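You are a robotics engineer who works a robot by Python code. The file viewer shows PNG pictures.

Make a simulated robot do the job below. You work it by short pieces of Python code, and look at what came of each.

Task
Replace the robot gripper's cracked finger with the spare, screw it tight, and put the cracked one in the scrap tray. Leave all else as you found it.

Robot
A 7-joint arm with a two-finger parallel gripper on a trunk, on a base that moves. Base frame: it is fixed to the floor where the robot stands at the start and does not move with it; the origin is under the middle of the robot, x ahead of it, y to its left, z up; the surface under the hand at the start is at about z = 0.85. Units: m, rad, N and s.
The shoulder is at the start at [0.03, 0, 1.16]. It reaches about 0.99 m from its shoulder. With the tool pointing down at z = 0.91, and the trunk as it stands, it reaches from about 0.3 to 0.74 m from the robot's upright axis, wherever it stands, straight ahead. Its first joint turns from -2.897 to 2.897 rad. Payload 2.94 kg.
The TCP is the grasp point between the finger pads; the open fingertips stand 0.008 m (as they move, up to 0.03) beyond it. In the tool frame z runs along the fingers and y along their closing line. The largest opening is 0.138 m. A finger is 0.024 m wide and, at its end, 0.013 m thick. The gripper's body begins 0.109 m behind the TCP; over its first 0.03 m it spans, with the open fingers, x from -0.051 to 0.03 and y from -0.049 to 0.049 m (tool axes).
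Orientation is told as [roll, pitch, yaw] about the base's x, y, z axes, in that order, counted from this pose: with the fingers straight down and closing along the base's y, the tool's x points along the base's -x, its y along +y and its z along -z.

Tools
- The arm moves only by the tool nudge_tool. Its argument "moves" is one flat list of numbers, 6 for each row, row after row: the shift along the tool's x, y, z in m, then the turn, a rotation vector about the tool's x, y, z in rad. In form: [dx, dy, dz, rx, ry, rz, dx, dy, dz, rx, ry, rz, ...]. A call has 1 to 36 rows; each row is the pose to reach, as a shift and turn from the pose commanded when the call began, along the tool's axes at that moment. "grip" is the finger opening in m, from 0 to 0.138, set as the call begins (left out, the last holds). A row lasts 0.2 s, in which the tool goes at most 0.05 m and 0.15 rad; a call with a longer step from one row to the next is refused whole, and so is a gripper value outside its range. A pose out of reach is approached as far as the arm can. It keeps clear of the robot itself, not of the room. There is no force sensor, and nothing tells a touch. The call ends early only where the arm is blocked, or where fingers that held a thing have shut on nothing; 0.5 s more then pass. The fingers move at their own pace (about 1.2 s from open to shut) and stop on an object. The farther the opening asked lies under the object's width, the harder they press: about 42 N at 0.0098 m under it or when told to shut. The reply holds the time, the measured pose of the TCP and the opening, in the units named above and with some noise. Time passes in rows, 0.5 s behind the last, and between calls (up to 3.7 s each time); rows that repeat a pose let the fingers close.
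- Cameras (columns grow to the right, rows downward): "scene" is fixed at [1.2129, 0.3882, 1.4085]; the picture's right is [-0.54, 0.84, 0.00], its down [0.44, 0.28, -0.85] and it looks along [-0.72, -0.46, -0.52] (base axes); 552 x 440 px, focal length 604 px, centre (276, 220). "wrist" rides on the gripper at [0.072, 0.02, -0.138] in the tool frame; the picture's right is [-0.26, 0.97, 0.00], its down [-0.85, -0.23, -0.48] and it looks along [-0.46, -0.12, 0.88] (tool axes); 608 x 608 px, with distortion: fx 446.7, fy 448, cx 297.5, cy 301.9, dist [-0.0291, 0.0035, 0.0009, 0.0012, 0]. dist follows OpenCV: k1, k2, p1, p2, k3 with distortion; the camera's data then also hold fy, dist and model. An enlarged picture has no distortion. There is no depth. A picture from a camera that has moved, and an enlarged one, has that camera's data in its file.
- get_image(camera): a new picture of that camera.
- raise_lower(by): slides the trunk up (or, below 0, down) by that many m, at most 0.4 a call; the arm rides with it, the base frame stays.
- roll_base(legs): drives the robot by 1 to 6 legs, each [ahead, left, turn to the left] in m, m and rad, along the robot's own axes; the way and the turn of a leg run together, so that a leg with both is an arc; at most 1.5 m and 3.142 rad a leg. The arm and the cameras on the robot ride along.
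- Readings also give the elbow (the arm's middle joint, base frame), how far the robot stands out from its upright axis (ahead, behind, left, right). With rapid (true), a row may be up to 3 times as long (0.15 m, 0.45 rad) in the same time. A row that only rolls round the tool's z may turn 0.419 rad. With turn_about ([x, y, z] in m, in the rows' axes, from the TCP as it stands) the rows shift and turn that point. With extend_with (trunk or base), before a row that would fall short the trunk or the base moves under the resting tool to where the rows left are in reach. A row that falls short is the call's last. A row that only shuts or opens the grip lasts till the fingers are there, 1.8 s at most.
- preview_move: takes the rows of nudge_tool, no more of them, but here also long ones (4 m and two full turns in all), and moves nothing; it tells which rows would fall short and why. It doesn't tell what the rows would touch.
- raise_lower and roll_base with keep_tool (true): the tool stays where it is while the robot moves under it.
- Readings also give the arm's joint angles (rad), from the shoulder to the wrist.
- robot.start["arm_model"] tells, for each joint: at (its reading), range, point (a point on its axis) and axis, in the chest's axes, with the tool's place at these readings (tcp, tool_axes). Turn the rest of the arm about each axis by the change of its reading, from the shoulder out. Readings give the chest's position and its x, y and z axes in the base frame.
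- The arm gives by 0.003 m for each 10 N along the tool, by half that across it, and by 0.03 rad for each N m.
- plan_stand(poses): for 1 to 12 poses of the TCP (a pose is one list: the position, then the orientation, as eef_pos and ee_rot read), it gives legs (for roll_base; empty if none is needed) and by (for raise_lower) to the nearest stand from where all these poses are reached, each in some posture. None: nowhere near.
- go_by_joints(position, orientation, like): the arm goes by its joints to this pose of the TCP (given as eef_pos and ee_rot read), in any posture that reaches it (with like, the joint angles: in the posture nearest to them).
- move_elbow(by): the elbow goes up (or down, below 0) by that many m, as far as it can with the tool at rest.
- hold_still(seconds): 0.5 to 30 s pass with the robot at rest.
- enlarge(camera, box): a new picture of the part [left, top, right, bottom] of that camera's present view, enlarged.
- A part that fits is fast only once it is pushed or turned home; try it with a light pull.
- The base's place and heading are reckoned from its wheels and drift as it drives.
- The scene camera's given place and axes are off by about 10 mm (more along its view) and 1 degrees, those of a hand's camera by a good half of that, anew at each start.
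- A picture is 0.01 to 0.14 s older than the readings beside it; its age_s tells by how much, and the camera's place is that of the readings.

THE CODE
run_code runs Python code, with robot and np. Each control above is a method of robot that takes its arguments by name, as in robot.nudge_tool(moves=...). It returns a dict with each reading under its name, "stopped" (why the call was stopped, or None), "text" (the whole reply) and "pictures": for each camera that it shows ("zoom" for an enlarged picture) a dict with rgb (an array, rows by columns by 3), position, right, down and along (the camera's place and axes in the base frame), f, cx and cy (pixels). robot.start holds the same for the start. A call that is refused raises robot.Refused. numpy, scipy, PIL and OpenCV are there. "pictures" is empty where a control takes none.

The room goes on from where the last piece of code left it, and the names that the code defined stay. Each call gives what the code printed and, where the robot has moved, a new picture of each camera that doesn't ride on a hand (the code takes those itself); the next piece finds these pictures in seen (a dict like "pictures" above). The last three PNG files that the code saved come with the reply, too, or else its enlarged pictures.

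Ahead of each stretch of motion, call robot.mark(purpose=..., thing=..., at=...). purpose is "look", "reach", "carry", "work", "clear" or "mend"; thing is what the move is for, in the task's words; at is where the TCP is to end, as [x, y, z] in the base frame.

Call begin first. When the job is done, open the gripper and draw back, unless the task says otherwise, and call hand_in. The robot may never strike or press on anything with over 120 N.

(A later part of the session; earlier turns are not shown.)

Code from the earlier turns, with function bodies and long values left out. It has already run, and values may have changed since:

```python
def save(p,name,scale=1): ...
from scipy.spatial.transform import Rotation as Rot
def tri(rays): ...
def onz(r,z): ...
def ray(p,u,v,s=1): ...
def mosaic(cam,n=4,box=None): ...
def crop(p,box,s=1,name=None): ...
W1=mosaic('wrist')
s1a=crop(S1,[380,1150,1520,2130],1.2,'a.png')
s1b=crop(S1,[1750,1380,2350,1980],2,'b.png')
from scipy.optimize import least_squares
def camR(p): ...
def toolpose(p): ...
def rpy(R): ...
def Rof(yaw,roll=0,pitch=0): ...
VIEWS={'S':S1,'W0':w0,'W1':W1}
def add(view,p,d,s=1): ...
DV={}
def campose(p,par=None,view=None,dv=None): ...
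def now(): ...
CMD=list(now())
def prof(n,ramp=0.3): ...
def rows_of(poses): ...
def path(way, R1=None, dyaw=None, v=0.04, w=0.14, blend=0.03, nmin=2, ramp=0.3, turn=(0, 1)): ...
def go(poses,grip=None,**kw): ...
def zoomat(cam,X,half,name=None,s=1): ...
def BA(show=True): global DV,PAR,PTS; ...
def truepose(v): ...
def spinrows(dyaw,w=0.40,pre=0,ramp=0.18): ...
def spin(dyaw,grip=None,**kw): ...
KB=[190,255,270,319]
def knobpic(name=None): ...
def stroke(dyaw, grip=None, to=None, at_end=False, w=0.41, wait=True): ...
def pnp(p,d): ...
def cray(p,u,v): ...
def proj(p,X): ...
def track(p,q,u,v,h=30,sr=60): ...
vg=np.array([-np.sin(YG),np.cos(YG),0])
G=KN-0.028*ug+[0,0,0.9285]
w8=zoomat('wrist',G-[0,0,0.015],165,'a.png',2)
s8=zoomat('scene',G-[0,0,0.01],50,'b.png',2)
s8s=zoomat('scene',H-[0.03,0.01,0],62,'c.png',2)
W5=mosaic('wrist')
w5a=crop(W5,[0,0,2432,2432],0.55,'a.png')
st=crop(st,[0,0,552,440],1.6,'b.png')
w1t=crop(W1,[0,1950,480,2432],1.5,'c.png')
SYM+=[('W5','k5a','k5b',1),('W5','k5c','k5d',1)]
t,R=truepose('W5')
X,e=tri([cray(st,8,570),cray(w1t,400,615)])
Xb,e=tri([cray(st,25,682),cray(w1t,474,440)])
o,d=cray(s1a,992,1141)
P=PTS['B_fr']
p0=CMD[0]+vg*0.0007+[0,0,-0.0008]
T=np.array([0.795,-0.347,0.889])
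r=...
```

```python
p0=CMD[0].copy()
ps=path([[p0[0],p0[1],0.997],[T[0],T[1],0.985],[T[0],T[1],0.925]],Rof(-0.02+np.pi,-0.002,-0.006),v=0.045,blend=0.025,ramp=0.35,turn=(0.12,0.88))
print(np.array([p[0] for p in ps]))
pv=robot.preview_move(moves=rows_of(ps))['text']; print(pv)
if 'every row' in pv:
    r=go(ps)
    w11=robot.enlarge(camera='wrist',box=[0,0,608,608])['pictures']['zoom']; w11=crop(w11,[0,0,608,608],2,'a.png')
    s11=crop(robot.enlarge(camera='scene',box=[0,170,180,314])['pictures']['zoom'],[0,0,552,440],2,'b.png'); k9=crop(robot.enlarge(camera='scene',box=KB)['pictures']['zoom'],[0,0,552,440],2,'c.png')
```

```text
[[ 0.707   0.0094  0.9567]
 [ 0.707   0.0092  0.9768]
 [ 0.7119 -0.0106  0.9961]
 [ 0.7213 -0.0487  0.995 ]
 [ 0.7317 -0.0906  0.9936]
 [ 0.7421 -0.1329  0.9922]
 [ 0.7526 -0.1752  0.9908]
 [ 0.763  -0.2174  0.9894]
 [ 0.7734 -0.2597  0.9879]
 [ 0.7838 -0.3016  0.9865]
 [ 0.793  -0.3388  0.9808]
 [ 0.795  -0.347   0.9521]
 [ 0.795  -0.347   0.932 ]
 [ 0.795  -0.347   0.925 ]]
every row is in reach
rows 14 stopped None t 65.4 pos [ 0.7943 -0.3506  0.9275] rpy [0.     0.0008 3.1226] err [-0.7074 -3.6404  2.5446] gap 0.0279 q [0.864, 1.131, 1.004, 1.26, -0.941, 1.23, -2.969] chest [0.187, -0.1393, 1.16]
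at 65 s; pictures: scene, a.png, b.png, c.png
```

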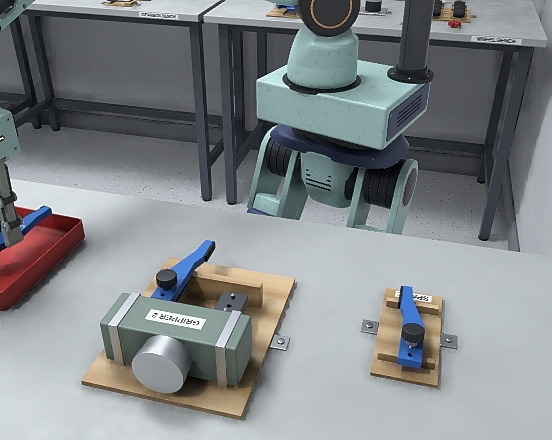

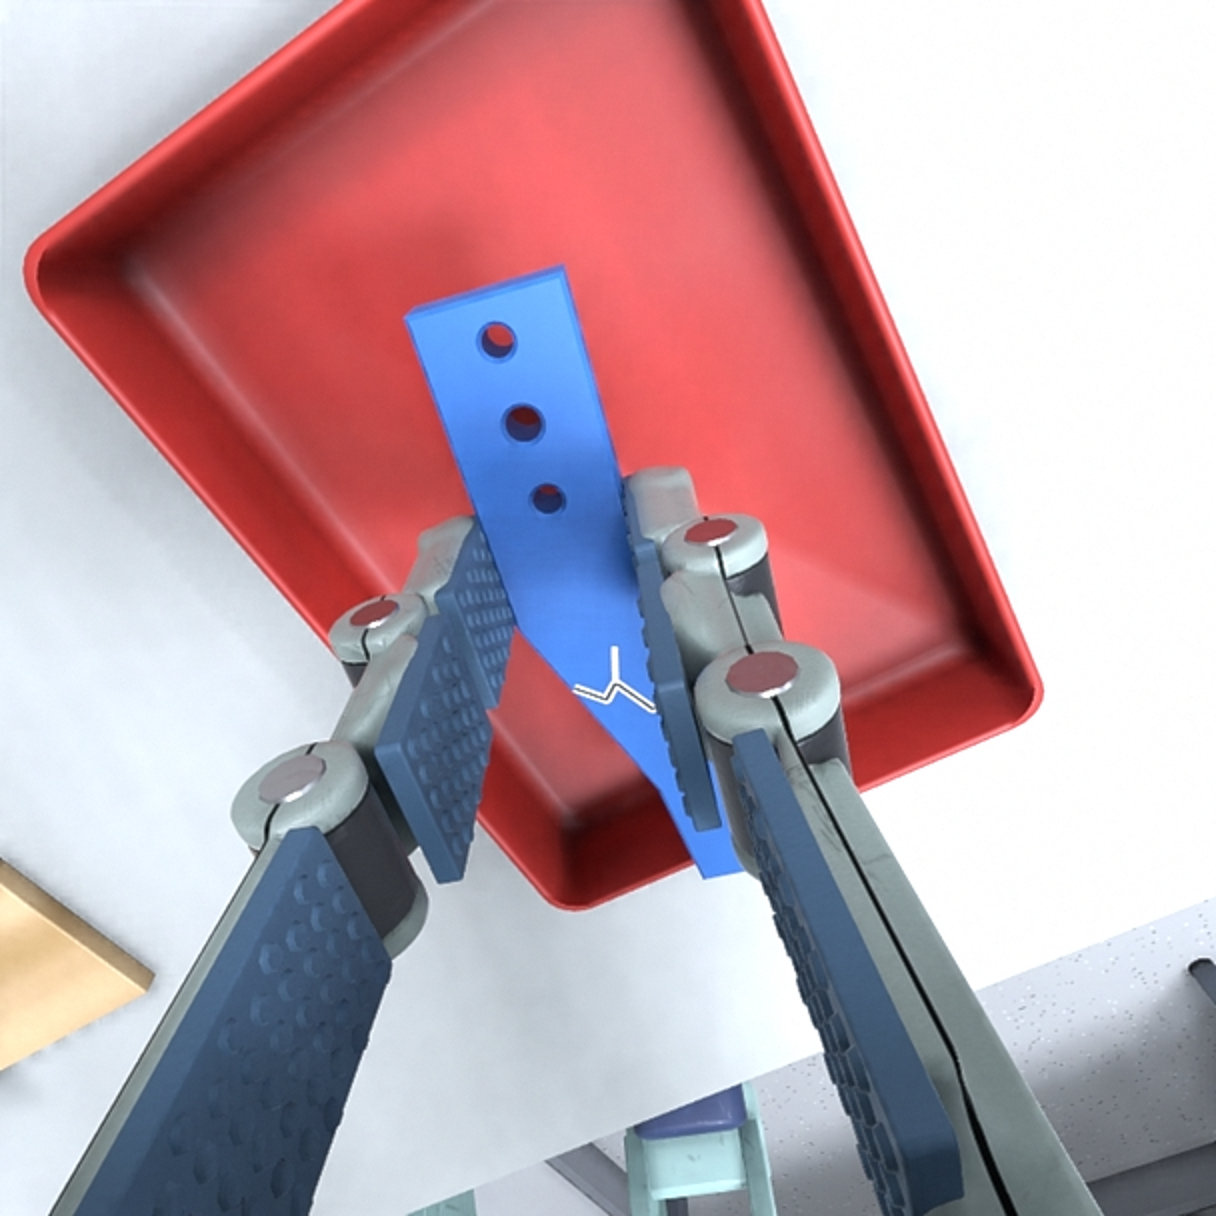

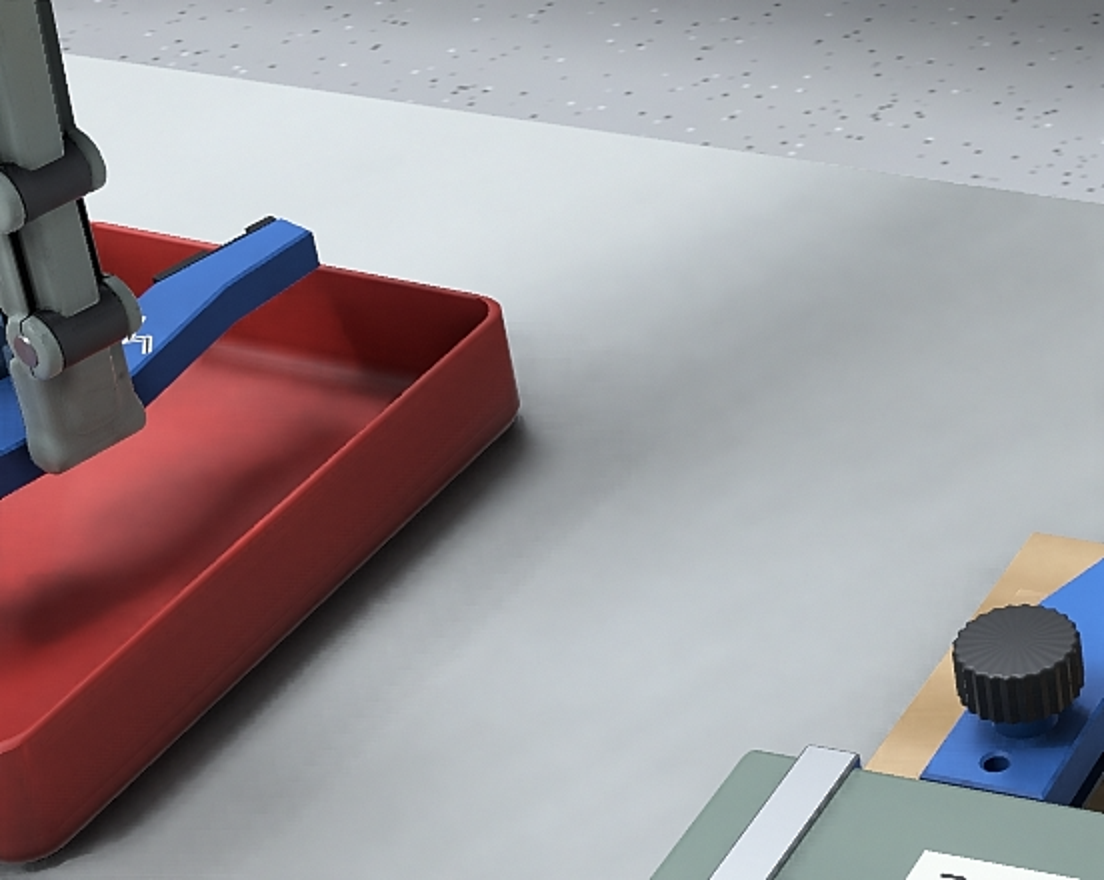

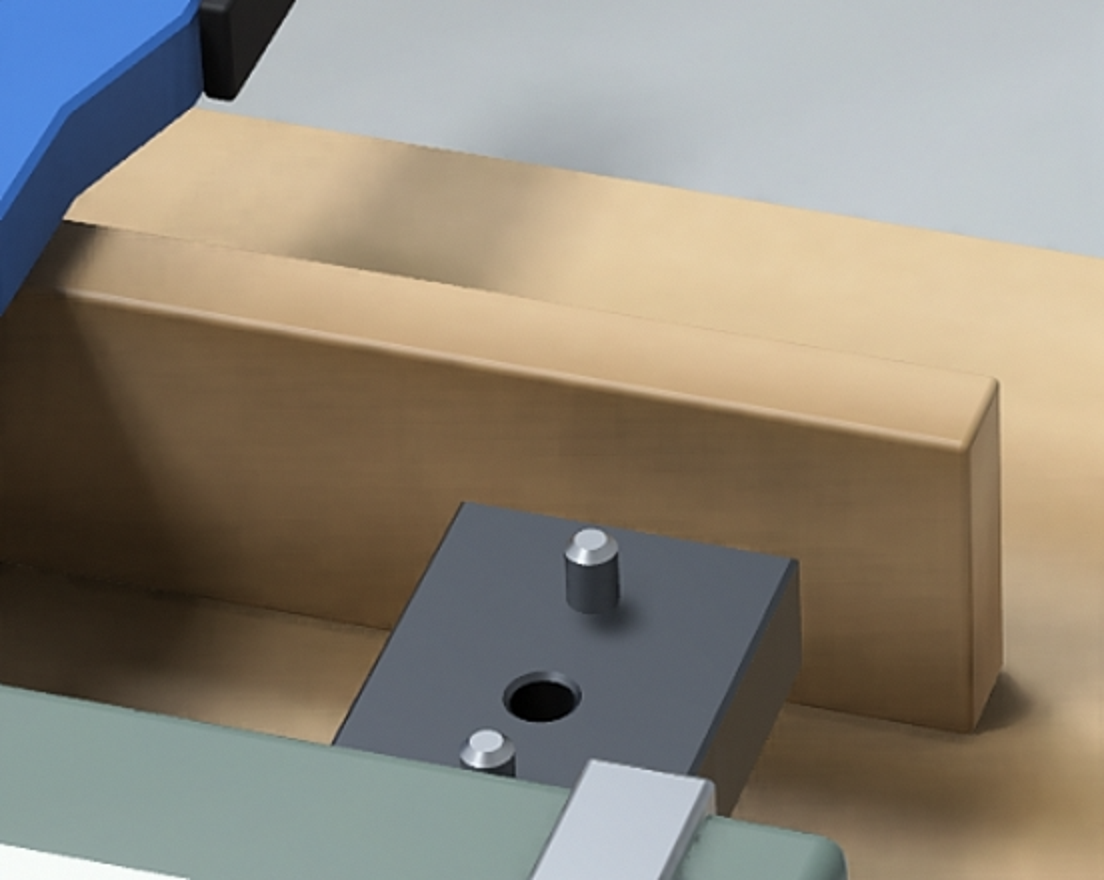

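```python
for a_,b_ in [((563,908),(497,303)),((25,270),(8,745))]:
    X,e=tri([cray(w11,*a_),cray(s11,*b_)]); print('rim',X,e[0])
X,e=tri([cray(w11,703,879),cray(s11,312,232)]); print('tip',X,e[0])
w8['dv']=DV['W5']
for n_,a_,b_ in [('pinb',(470,201),(486,741)),('pinf',(563,490),(590,539))]:
    X,e=tri([cray(w8,*a_),cray(k9,*b_)]); print(n_,X,e[0]); PTS[n_]=X
print('thread',onz(cray(k9,542,696),0.9025))
T=np.array([0.807,-0.344,0.8862])
robot.mark(purpose='carry',thing="cracked finger",at=T.tolist())
ps=path([[T[0]-0.002,T[1],0.912],T],Rof(-0.12+np.pi,-0.002,-0.006),v=0.013,blend=0.01,ramp=0.4,turn=(0,0.7))
pv=robot.preview_move(moves=rows_of(ps))['text']; print(pv)
if 'every row' in pv:
    r=go(ps)
    w12=crop(robot.enlarge(camera='wrist',box=[0,0,608,608])['pictures']['zoom'],[0,0,608,608],1.5,'a.png')
```

```text
rim [ 0.682  -0.315   0.8917] 0.0004857967312425914
rim [ 0.8689 -0.2662  0.8917] 0.0019320865514776927
tip [ 0.7021 -0.3573  0.9104] 8.925992591148715e-05
pinb [0.748  0.0221 0.9097] 6.872645876879489e-05
pinf [0.7195 0.013  0.9098] 4.6727431845508024e-05
thread [0.7335 0.0173 0.9025]
every row is in reach
rows 5 stopped None t 66.9 pos [ 0.8063 -0.346   0.8889] rpy [-0.0013 -0.0023  3.0136] err [-0.69   -1.9568  2.6917] gap 0.0279 q [0.817, 1.206, 0.97, 1.203, -0.974, 1.197, -2.861] chest [0.187, -0.1393, 1.1601]
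at 67 s; pictures: scene, a.png
```

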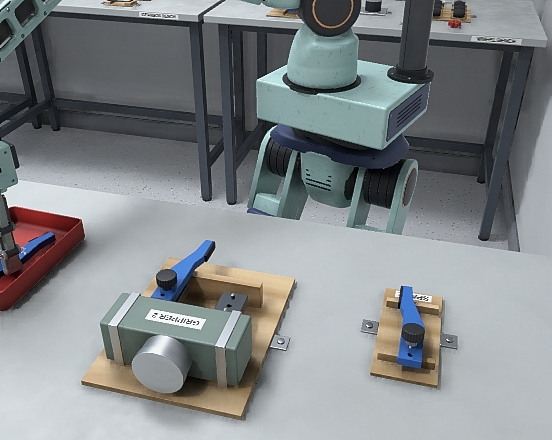

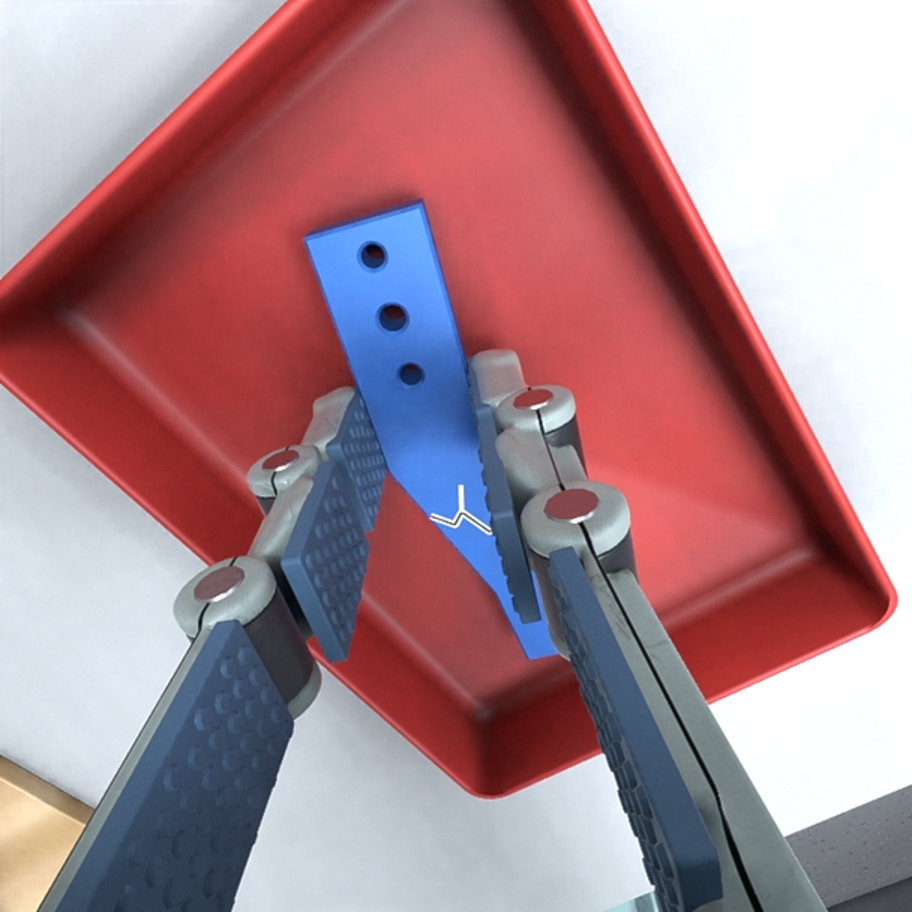

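```python
zs=PTS['h_mid'][2]
hb=onz(cray(s8s,528,666),zs); tl=onz(cray(s8s,469,51),zs); hb0=onz(cray(s1b,607,796),zs); tl0=onz(cray(s1b,537,101),zs)
ang=lambda v: np.arctan2(v[1],v[0])
YS0=ang(PTS['h_back']-PTS['h_front']); YS1=0.305+ang(hb-tl)-ang(hb0-tl0); print(hb-hb0,tl-tl0,YS0,YS1)
us=np.array([np.cos(YS1),np.sin(YS1),0]); vs_=np.array([-np.sin(YS1),np.cos(YS1),0])
GS=PTS['h_back']+(hb-hb0)-0.044*us; GS[2]=zs+0.0132; print(GS)
p0=CMD[0].copy()
robot.mark(purpose='clear',thing="cracked finger",at=p0.tolist())
r=go([(p0,CMD[1])],grip=0.046)
robot.mark(purpose='reach',thing="spare finger",at=GS.tolist())
ps=path([[p0[0],p0[1],0.99],[GS[0],GS[1],0.99],GS],Rof(YS1+np.pi,-0.002,-0.006),v=0.048,blend=0.045,ramp=0.3,turn=(0.12,0.85))
print(np.array([p[0] for p in ps]))
pv=robot.preview_move(moves=rows_of(ps))['text']; print(pv)
if 'every row' in pv and r['finger_gap']>0.04: r=go(ps)
w13=zoomat('wrist',GS-[0,0,0.015],175,'a.png',2); s13=zoomat('scene',GS-[0,0,0.005],60,'b.png',2)
```

```text
[-0.0008 -0.0008  0.    ] [-0.0007 -0.0004  0.    ] 0.3056663001509446 0.30205301672970275
[0.6335 0.2293 0.9008]
rows 1 stopped None t 67.4 pos [ 0.807  -0.344   0.8878] rpy [-0.0021 -0.0026  3.0123] err [ 0.0261 -0.0458  1.6281] gap 0.046 q [0.817, 1.208, 0.969, 1.204, -0.974, 1.196, -2.859] chest [0.187, -0.1393, 1.1601]
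[[ 0.807  -0.344   0.8919]
 [ 0.807  -0.344   0.9088]
 [ 0.807  -0.344   0.9357]
 [ 0.8055 -0.339   0.9702]
 [ 0.7955 -0.3061  0.9897]
 [ 0.7824 -0.2629  0.99  ]
 [ 0.7691 -0.2187  0.99  ]
 [ 0.7557 -0.1746  0.99  ]
 [ 0.7424 -0.1305  0.99  ]
 [ 0.729  -0.0864  0.99  ]
 [ 0.7157 -0.0422  0.99  ]
 [ 0.7023  0.0019  0.99  ]
 [ 0.6889  0.046   0.99  ]
 [ 0.6756  0.0902  0.99  ]
 [ 0.6622  0.1343  0.99  ]
 [ 0.6491  0.1775  0.99  ]
 [ 0.6376  0.2156  0.9814]
 [ 0.6335  0.2291  0.9503]
 [ 0.6335  0.2293  0.9234]
 [ 0.6335  0.2293  0.9066]
 [ 0.6335  0.2293  0.9008]]
every row is in reach
rows 21 stopped None t 72.1 pos [0.635  0.2286 0.9001] rpy [-0.0005 -0.001  -2.8481] err [ 1.5718 -0.7939 -0.7455] gap 0.046 q [-0.091, 1.077, 1.018, 1.553, -0.998, 1.096, -2.077] chest [0.1872, -0.1382, 1.1609]
at 72 s; pictures: scene, a.png, b.png
```

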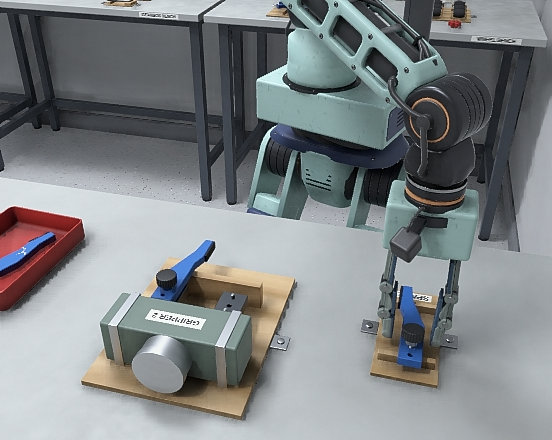

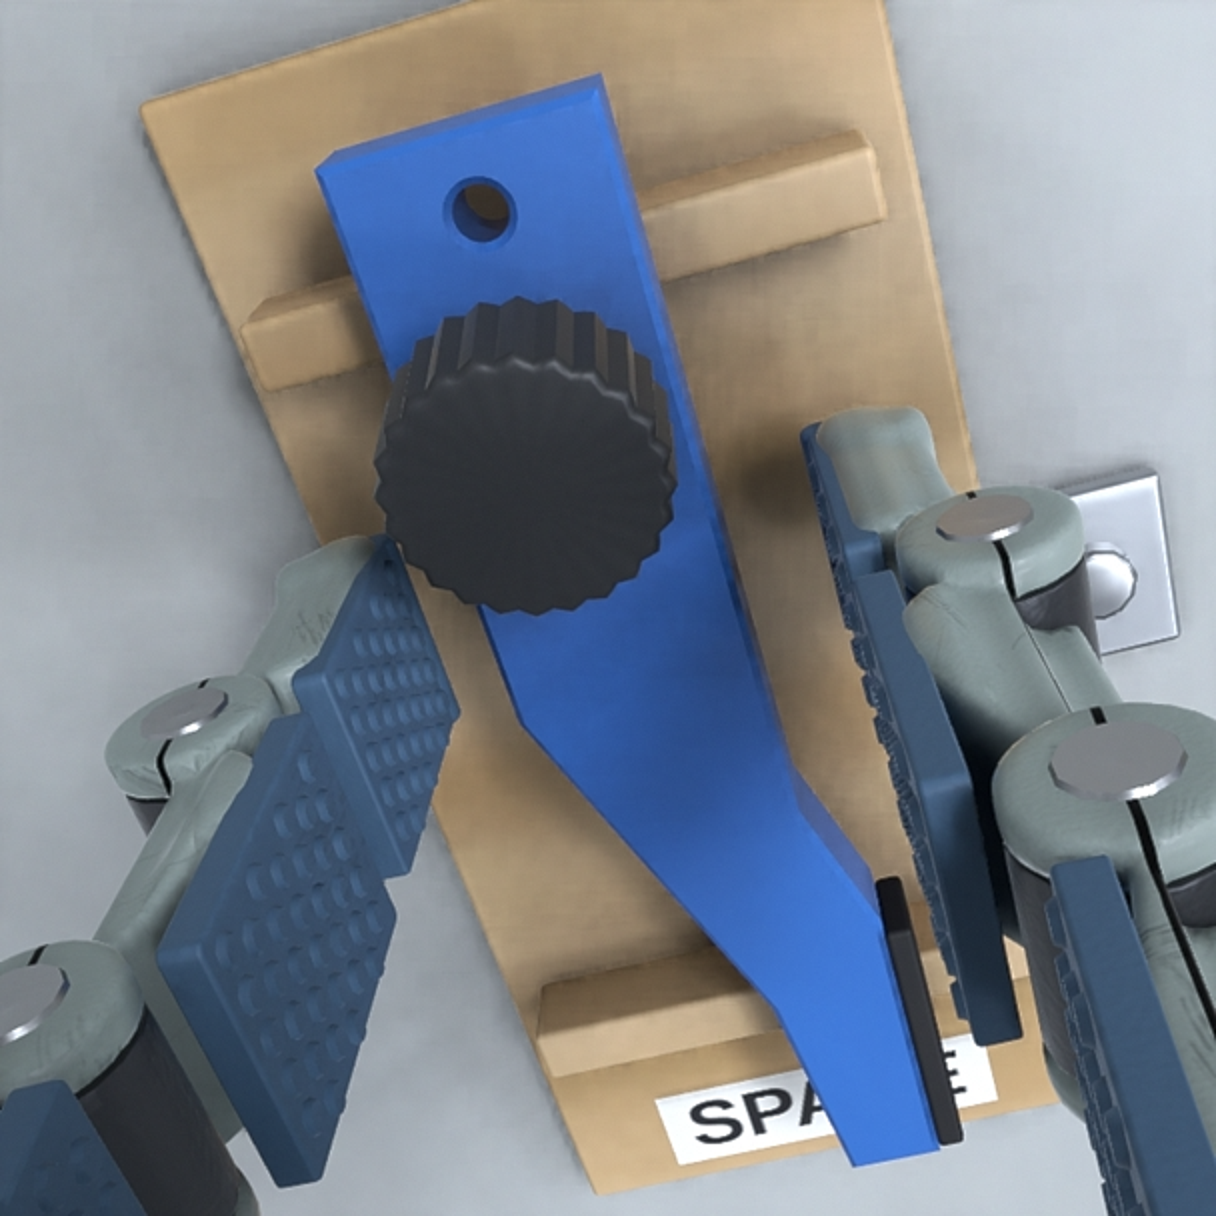

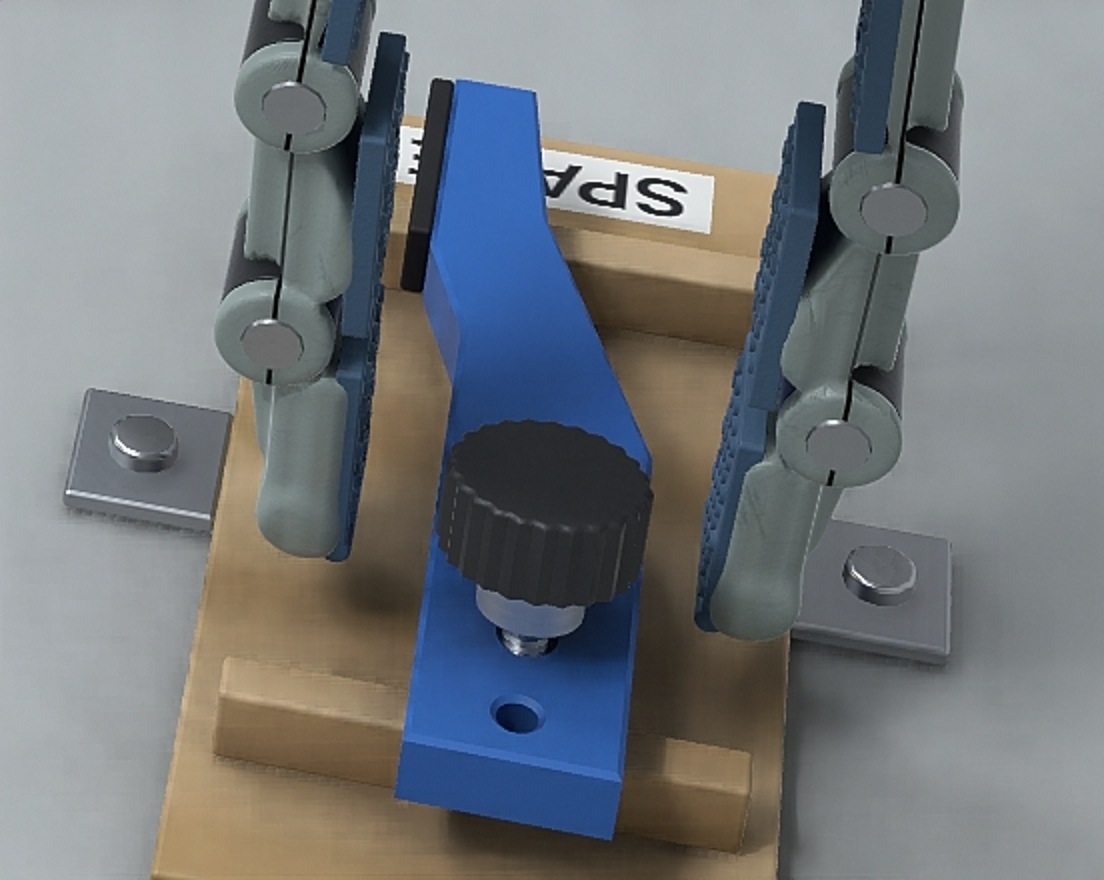

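```python
t,R=pnp(w13,{'R_fr':(141,108),'R_nr':(596,1195),'SL2':(679,1165),'SL3':(654,1099),'SL1':(998,1101)})
print(t,rpy(R))
for n_,a_,b_ in [('hb',(480,212),(517,714)),('tr',(852,1166),(535,94)),('br',(316,172),(622,783)),('bl',(602,88),(402,741))]:
    X,e=tri([cray(w13,*a_),cray(s13,*b_)]); print(n_,X,e[0],R.T@(X-t)*1000)
    if n_=='hb': hbt=R.T@(X-t)
p0=CMD[0]+R[:,1]*hbt[1]+[0,0,max(0,0.0135-hbt[2])]
robot.mark(purpose='reach',thing="spare finger",at=p0.tolist())
r=go([(p0,CMD[1])]*2,grip=0.017)
w14=zoomat('wrist',GS-[0,0,0.015],175,'a.png',2)
```

```text
pnp dv [-0.9713 -0.4636 -0.5983  0.3187 -0.3605  1.2765] res [-0.3  0.7 -0.5 -0.6  0.   0.1  0.7  0.8  0.4 -1.2]
[0.6341 0.2281 0.8995] [-0.0007 -0.0005 -2.8468]
hb [0.6755 0.2422 0.8877] 2.4896578809921603e-05 [43.746  -1.429  11.7482]
tr [0.552  0.1954 0.8875] 7.123105864414378e-05 [-87.9944   7.4213  12.0216]
br [0.6784 0.2578 0.8863] 1.0427390445771011e-05 [ 51.0434 -15.5857  13.193 ]
bl [0.6868 0.2309 0.8863] 0.00011291537251424363 [51.266  12.6563 13.1837]
rows 2 stopped None t 72.6 pos [0.6338 0.2294 0.9023] rpy [-0.0023 -0.     -2.8473] err [ 0.7426 -1.3389 -0.2314] gap 0.0282 q [-0.094, 1.077, 1.019, 1.546, -0.995, 1.103, -2.077] chest [0.1872, -0.1382, 1.1609]
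at 73 s; pictures: scene, a.png
```

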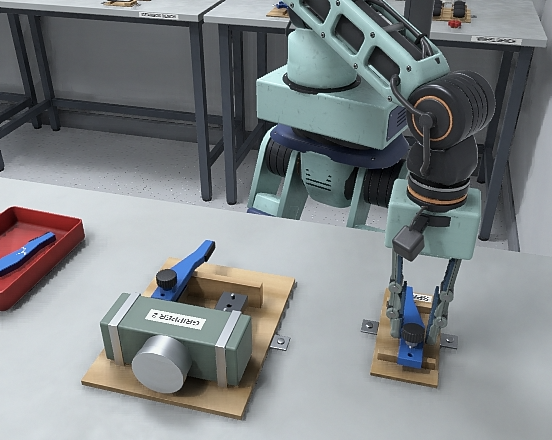

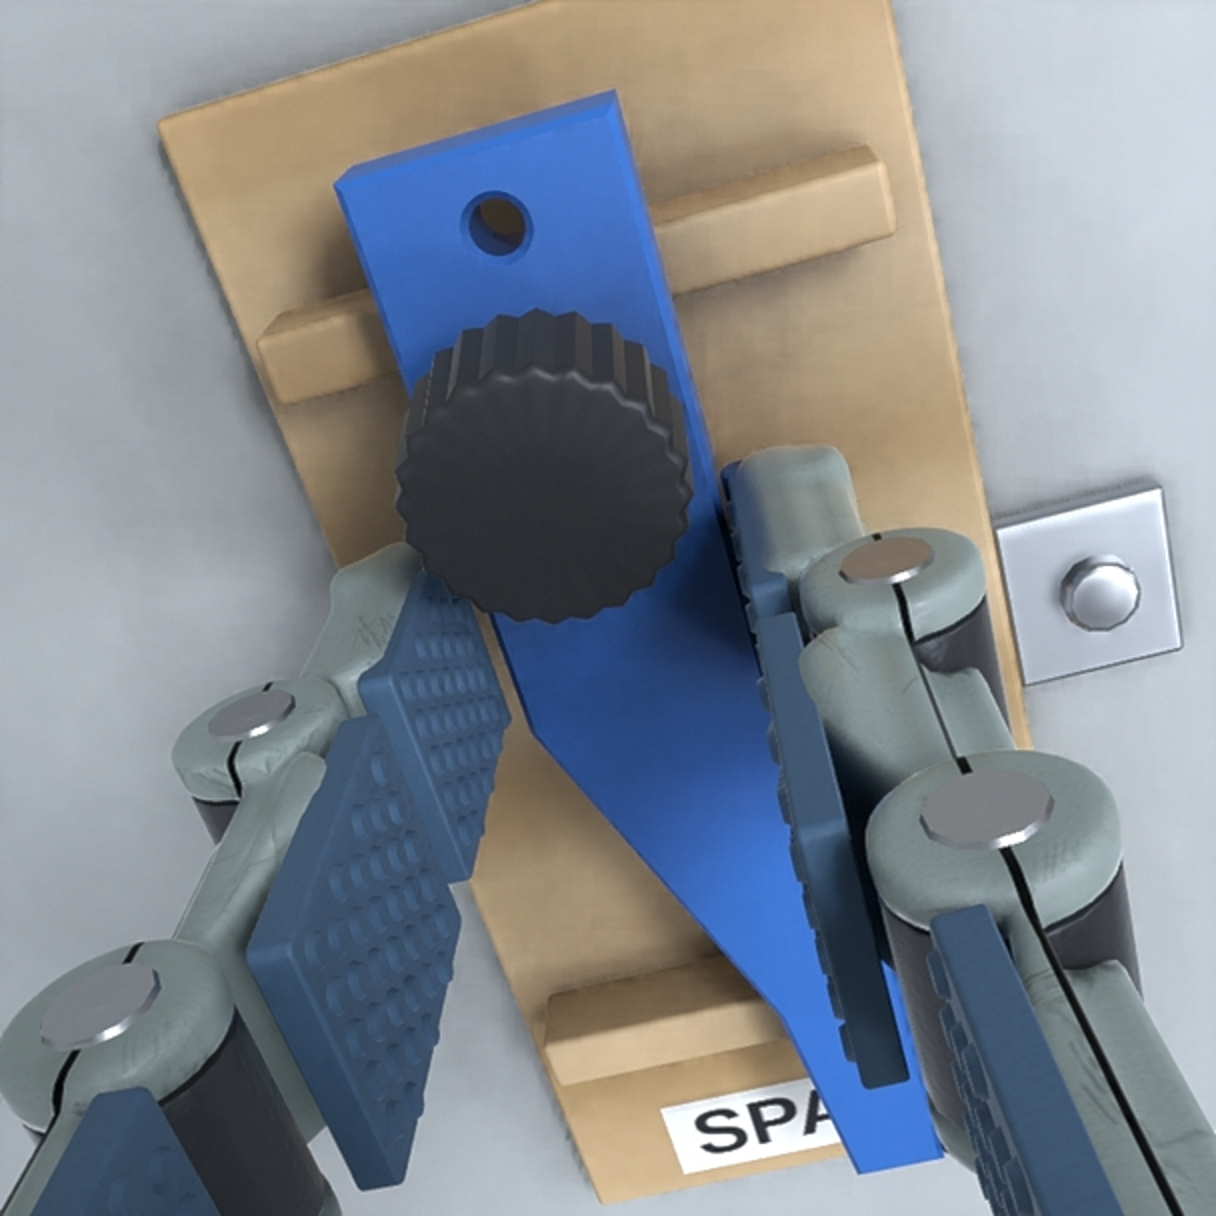

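```python
YG=0.308; ug=np.array([np.cos(YG),np.sin(YG),0]); vg=np.array([-np.sin(YG),np.cos(YG),0])
KN=np.array([0.7337,0.0175,0.0])
GP=KN-0.0287*ug+[0,0,0.9145+0.0135]
p0=CMD[0].copy()
robot.mark(purpose='carry',thing="spare finger",at=GP.tolist())
hov=GP+[-0.0005,0.0006,0.0135]
ps=path([[p0[0],p0[1],0.955],[hov[0],hov[1],0.975],hov],Rof(YG+0.006+np.pi,-0.002,-0.006),v=0.03,blend=0.025,ramp=0.4,turn=(0.15,0.85))
print(np.array([p[0] for p in ps]))
pv=robot.preview_move(moves=rows_of(ps))['text']; print(pv)
if 'every row' in pv: r=go(ps)
W6=mosaic('wrist',box=[0,0,608,440]); w6a=crop(W6,[300,0,2432,1850],0.66,'a.png'); s15=zoomat('scene',GP-[0,0,0.005],55,'b.png',2.3)
```

```text
[[0.633  0.2307 0.9063]
 [0.633  0.2307 0.9172]
 [0.6331 0.2305 0.9344]
 [0.6365 0.2202 0.9531]
 [0.6445 0.1959 0.9581]
 [0.6533 0.1693 0.9606]
 [0.6621 0.1424 0.963 ]
 [0.6709 0.1155 0.9654]
 [0.6798 0.0886 0.9678]
 [0.6886 0.062  0.9702]
 [0.6967 0.0371 0.9725]
 [0.7037 0.0161 0.9707]
 [0.7059 0.0094 0.9561]
 [0.7059 0.0094 0.9452]
 [0.7059 0.0094 0.9415]]
every row is in reach
rows 15 stopped None t 76.0 pos [0.7063 0.0084 0.9412] rpy [ 0.0061 -0.004  -2.8309] err [ 0.4002 -1.0224 -0.3254] gap 0.0282 q [0.445, 0.962, 1.11, 1.726, -0.969, 1.11, -2.468] chest [0.1873, -0.1382, 1.1606]
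at 76 s; pictures: scene, a.png, b.png
```

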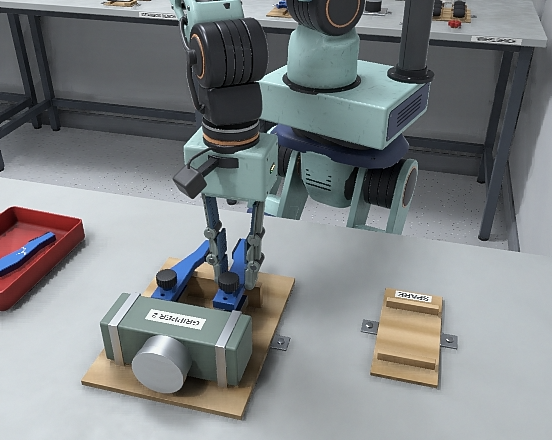

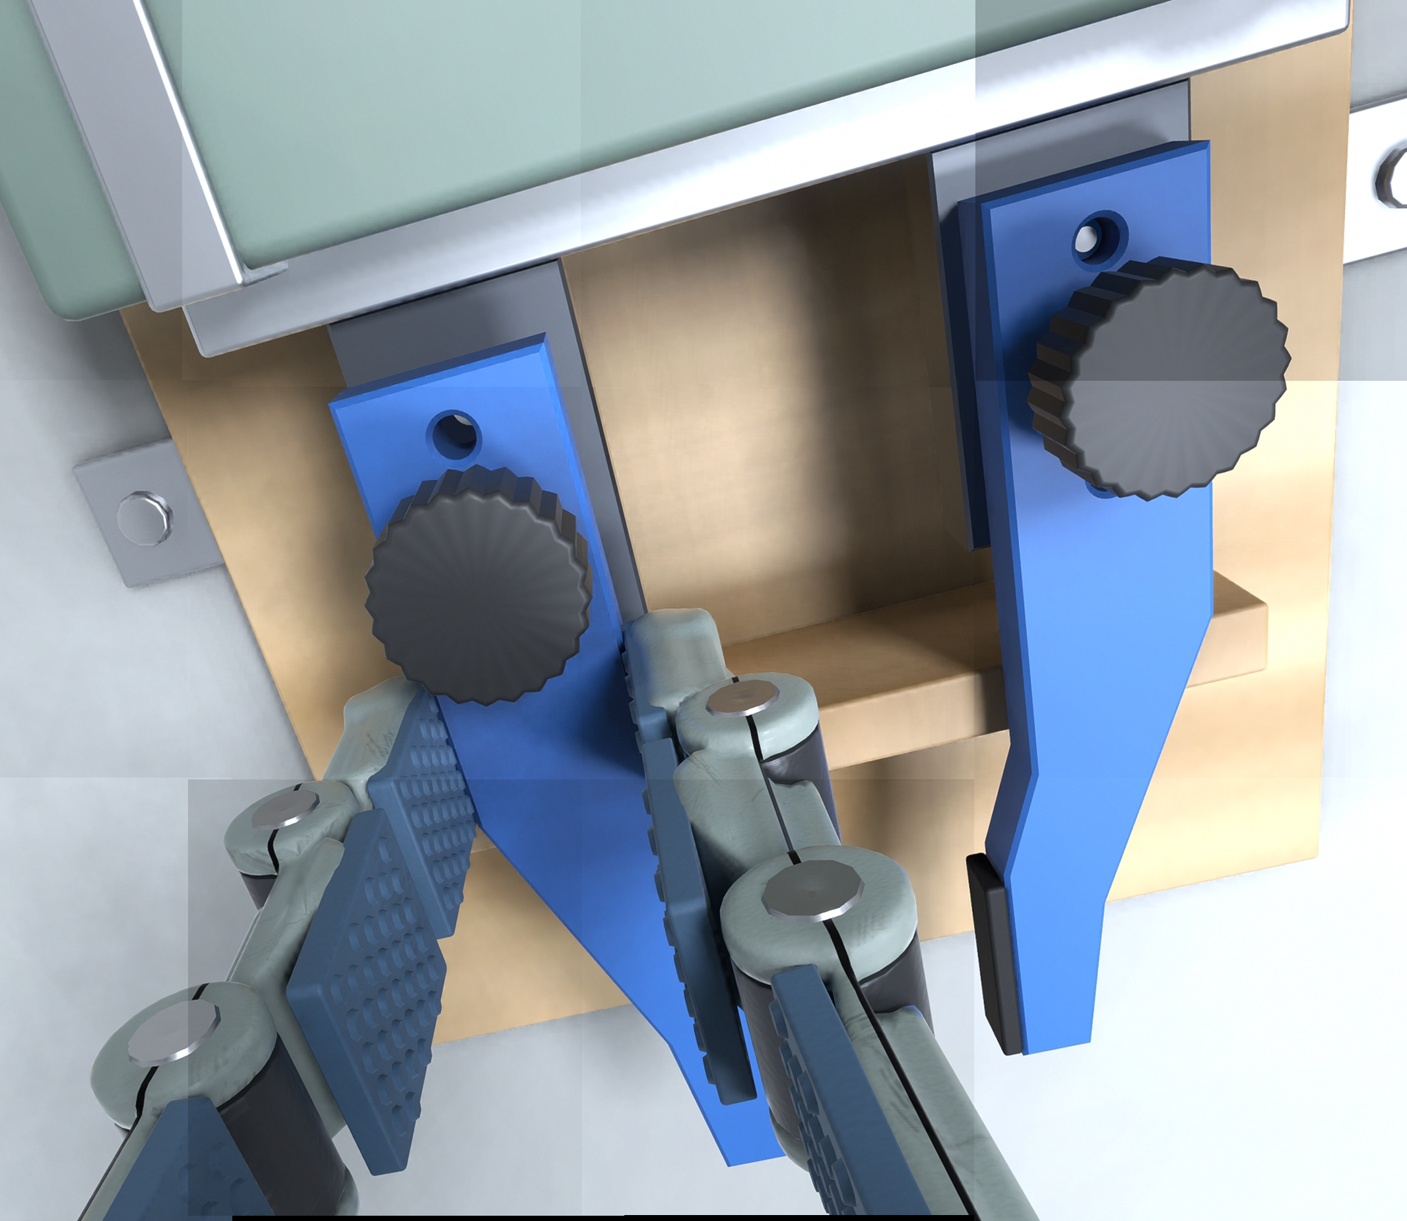

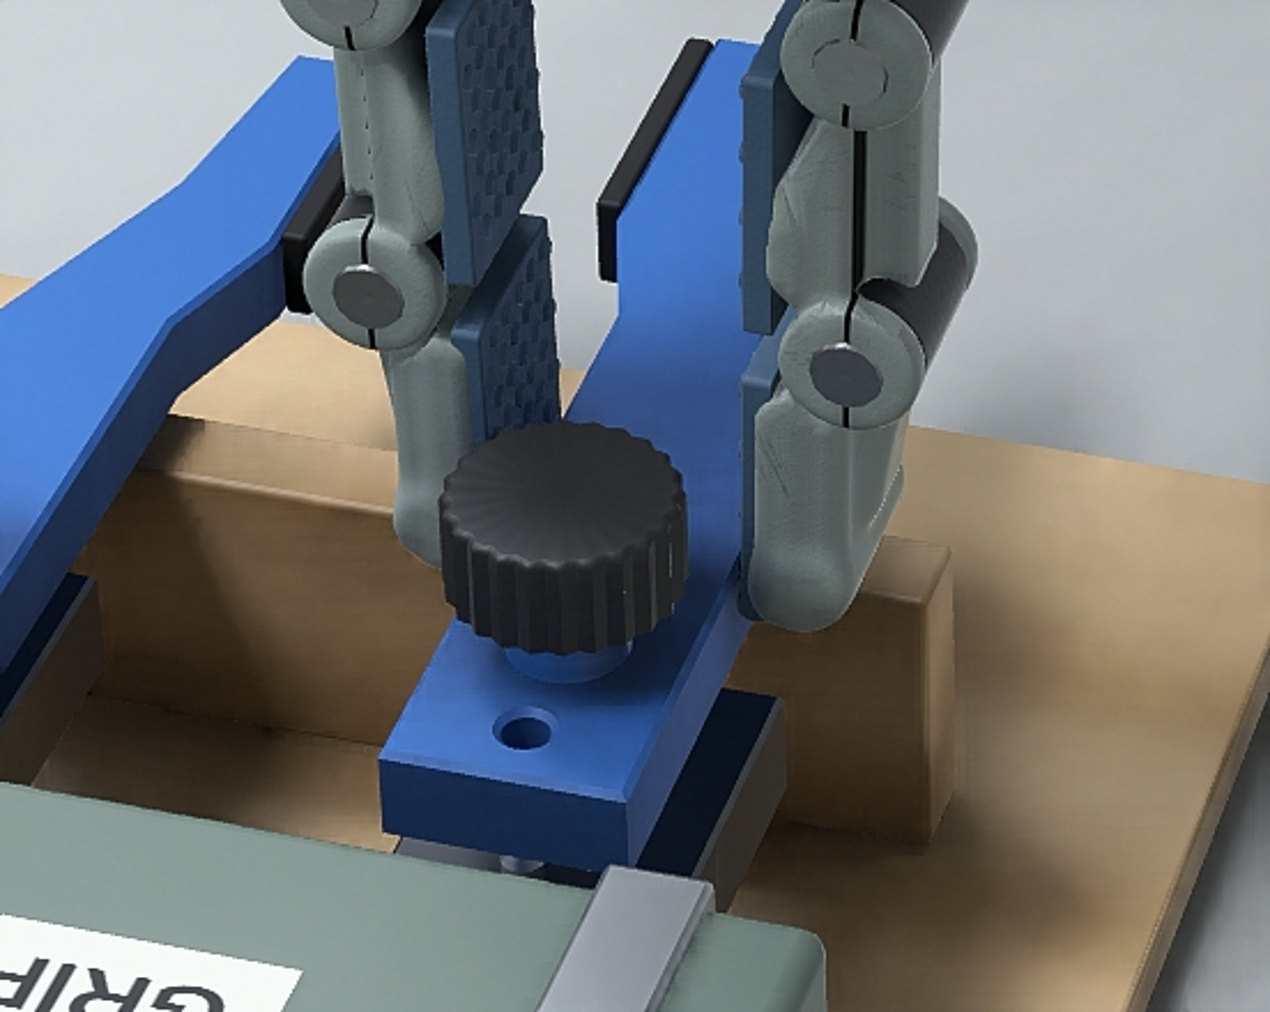

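```python
FM={}
for n_,a_,b_ in [('hb',(470,210),(438,703)),('bl',(589,91),(311,727)),('kink',(514,747),(696,435)),('neck',(779,1046),(674,184)),('tr',(859,1211),(714,53)),('tl',(944,1194),(628,41))]:
    X,e=tri([cray(w8,*a_),cray(s8,*b_)]); FM[n_]=X; print(n_,X,e[0])
w5a['dv']=DV['W5']
# landmarks as the close wrist view saw them
for k,uv,z in [('cA',(415,291),0.9025),('cB',(618,231),0.9025),('cC',(947,132),0.9025),('cD',(1178,64),0.9025),('g_kink',(1201,537),0.9145),('B_nl',(1291,739),0.8645),('g_in',(1046,679),0.9145)]:
    PTS[k]=onz(cray(w5a,*uv),z)
t,R=pnp(w6a,{'st1_nl':(243,283),'st1_nr':(154,310),'B_bolt':(142,519),'g_hb':(1100,238),'knob2':(1174,385),'gtip_l':(1090,1042),'cA':(329,324),'cB':(560,259),'cC':(932,153),'cD':(1189,80),'g_kink':(1211,616),'B_nl':(1318,857),'g_in':(1037,775)})
print(t,rpy(R))
def fitfinger(obs):
    C=KN+[0,0,0.9145]
    def res(x):
        Q=Rot.from_rotvec(x[3:]).as_matrix(); out=[]
        for p,d in obs:
            for k,uv in d.items(): out+=list((proj(p,Q@(FM[k]-C)+C+x[:3])[0]-uv)/1.2)
        return np.r_[out,x[3:]/0.02]
    s=least_squares(res,np.zeros(6),x_scale=0.001); x=s.x; Q=Rot.from_rotvec(x[3:]).as_matrix()
    print('finger shift',x[:3]*1000,'rot',x[3:],'res',np.round(s.fun,1))
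    for k,pn in (('d_hb','pinb'),('d_hf','pinf')): print(k,'underside - pin top',(Q@(PTS[k]-[0,0,0.012]-C)+C+x[:3]-PTS[pn])*1000)
    return x
x=fitfinger([(w6a,{'hb':(454,435),'bl':(541,347),'kink':(485,833),'neck':(671,1044),'tr':(729,1166)}),(s15,{'hb':(525,728),'bl':(388,755),'tl':(718,41)})])
```

```text
hb [0.7482 0.0216 0.9145] 9.364696338080957e-05
bl [0.7586 0.0111 0.9135] 0.00013195548079610858
kink [0.6914 0.0178 0.9141] 4.361989584828595e-05
neck [ 0.651  -0.0138  0.9141] 0.00011905536426435183
tr [ 0.6244 -0.026   0.9141] 0.000133731941884658
tl [ 0.629  -0.0363  0.915 ] 0.00010899976523857055
pnp dv [-0.0889  1.2013 -0.0443  2.2679 -0.1208  0.6647] res [-0.7 -0.3 -1.7 -1.  -0.5  1.3  1.3 -1.1 -1.1 -0.9 -0.8 -0.9  1.2  1.9  1.   1.7 -0.3  0.8  1.6  1.4  1.1 -1.8 -1.2 -1.  -0.3  0.6]
[0.7062 0.0096 0.9411] [ 0.0039 -0.0032 -2.8302]
finger shift [-0.5479  0.981  12.4844] rot [0.0258 0.0115 0.005 ] res [-0.3  0.9 -1.   3.3 -3.  -3.3  0.5  1.9 -0.5 -0.3 -2.1 -0.6 -0.7  1.  -1.4  0.1  1.3  0.6  0.2]
d_hb underside - pin top [-0.601   0.9136  5.2032]
d_hf underside - pin top [-0.7122  0.8064  5.1953]
at 76 s; pictures: none, as the robot has not moved
```

```python
p0=CMD[0].copy(); Rn=Rot.from_rotvec([0,0,-0.004]).as_matrix()@CMD[1]
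r=go([(p0+[0.0004,-0.0008,-0.002],Rn),(p0+[0.0004,-0.0008,-0.005],Rn)])
W7=mosaic('wrist',box=[0,0,608,440]); w7a=crop(W7,[300,0,2432,1850],0.66,'a.png'); s16=zoomat('scene',GP-[0,0,0.005],55,'b.png',2.3)
LM={'st1_nl':(243,283),'st1_nr':(154,310),'B_bolt':(142,519),'g_hb':(1100,238),'knob2':(1174,385),'gtip_l':(1090,1042),'cA':(329,324),'cB':(560,259),'cC':(932,153),'cD':(1189,80),'g_kink':(1211,616),'B_nl':(1318,857),'g_in':(1037,775)}
def autofit(wa,sa):
    d={}
    for k,uv in LM.items():
        u,v,sc=track(w6a,wa,*uv,h=20,sr=50)
        if sc>0.9 and k!='knob2': d[k]=(u,v)
    t,R=pnp(wa,d); print(list(d),t,rpy(R))
    dw={k:track(w6a,wa,*uv,h=18 if k!='hb' else 34,sr=25) for k,uv in {'hb':(454,435),'bl':(541,347),'tr':(729,1166)}.items()}
    ds={k:track(s15,sa,*uv,h=22 if k!='hb' else 40,sr=110) for k,uv in {'hb':(525,728),'bl':(388,755),'tl':(718,41)}.items()}
    print(dw,ds)
    return fitfinger([(wa,{k:v[:2] for k,v in dw.items() if v[2]>0.7}),(sa,{k:v[:2] for k,v in ds.items() if v[2]>0.8})])
x=autofit(w7a,s16)
```

```text
rows 2 stopped None t 76.8 pos [0.7057 0.0078 0.9363] rpy [ 0.004  -0.0019 -2.8387] err [-0.5325 -0.7828 -0.2417] gap 0.0282 q [0.445, 0.967, 1.101, 1.73, -0.974, 1.098, -2.457] chest [0.1874, -0.1382, 1.1606]
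pnp dv [ 0.5115  0.8077  0.0087  1.0815  0.0025 -0.3886] res [-1.3 -1.5 -0.9 -1.3  0.7  1.9  1.8 -2.3 -0.7 -1.7  0.9  1.8  0.6  1.9 -1.3  1.4  1.7  0.7  0.5 -1.2 -1.4 -0.4 -0.9  1. ]
['st1_nl', 'st1_nr', 'B_bolt', 'g_hb', 'gtip_l', 'cA', 'cB', 'cC', 'cD', 'g_kink', 'B_nl', 'g_in'] [0.7062 0.0086 0.9363] [ 0.003  -0.0016 -2.839 ]
{'hb': (454, 435, 0.91), 'bl': (541, 347, 1.0), 'tr': (729, 1166, 1.0)} {'hb': (516, 761, 0.99), 'bl': (379, 787, 0.92), 'tl': (718, 73, 0.99)}
finger shift [-0.2764 -0.1081  7.3865] rot [ 0.0086  0.005  -0.004 ] res [-0.6 -0.2 -1.4  2.4 -0.9 -0.8 -1.9  0.1 -0.5  0.4 -0.5 -0.6  0.4  0.2 -0.2]
d_hb underside - pin top [-0.2132 -0.5106  0.123 ]
d_hf underside - pin top [-0.405  -0.3612  0.0851]
at 77 s; pictures: scene, a.png, b.png
```

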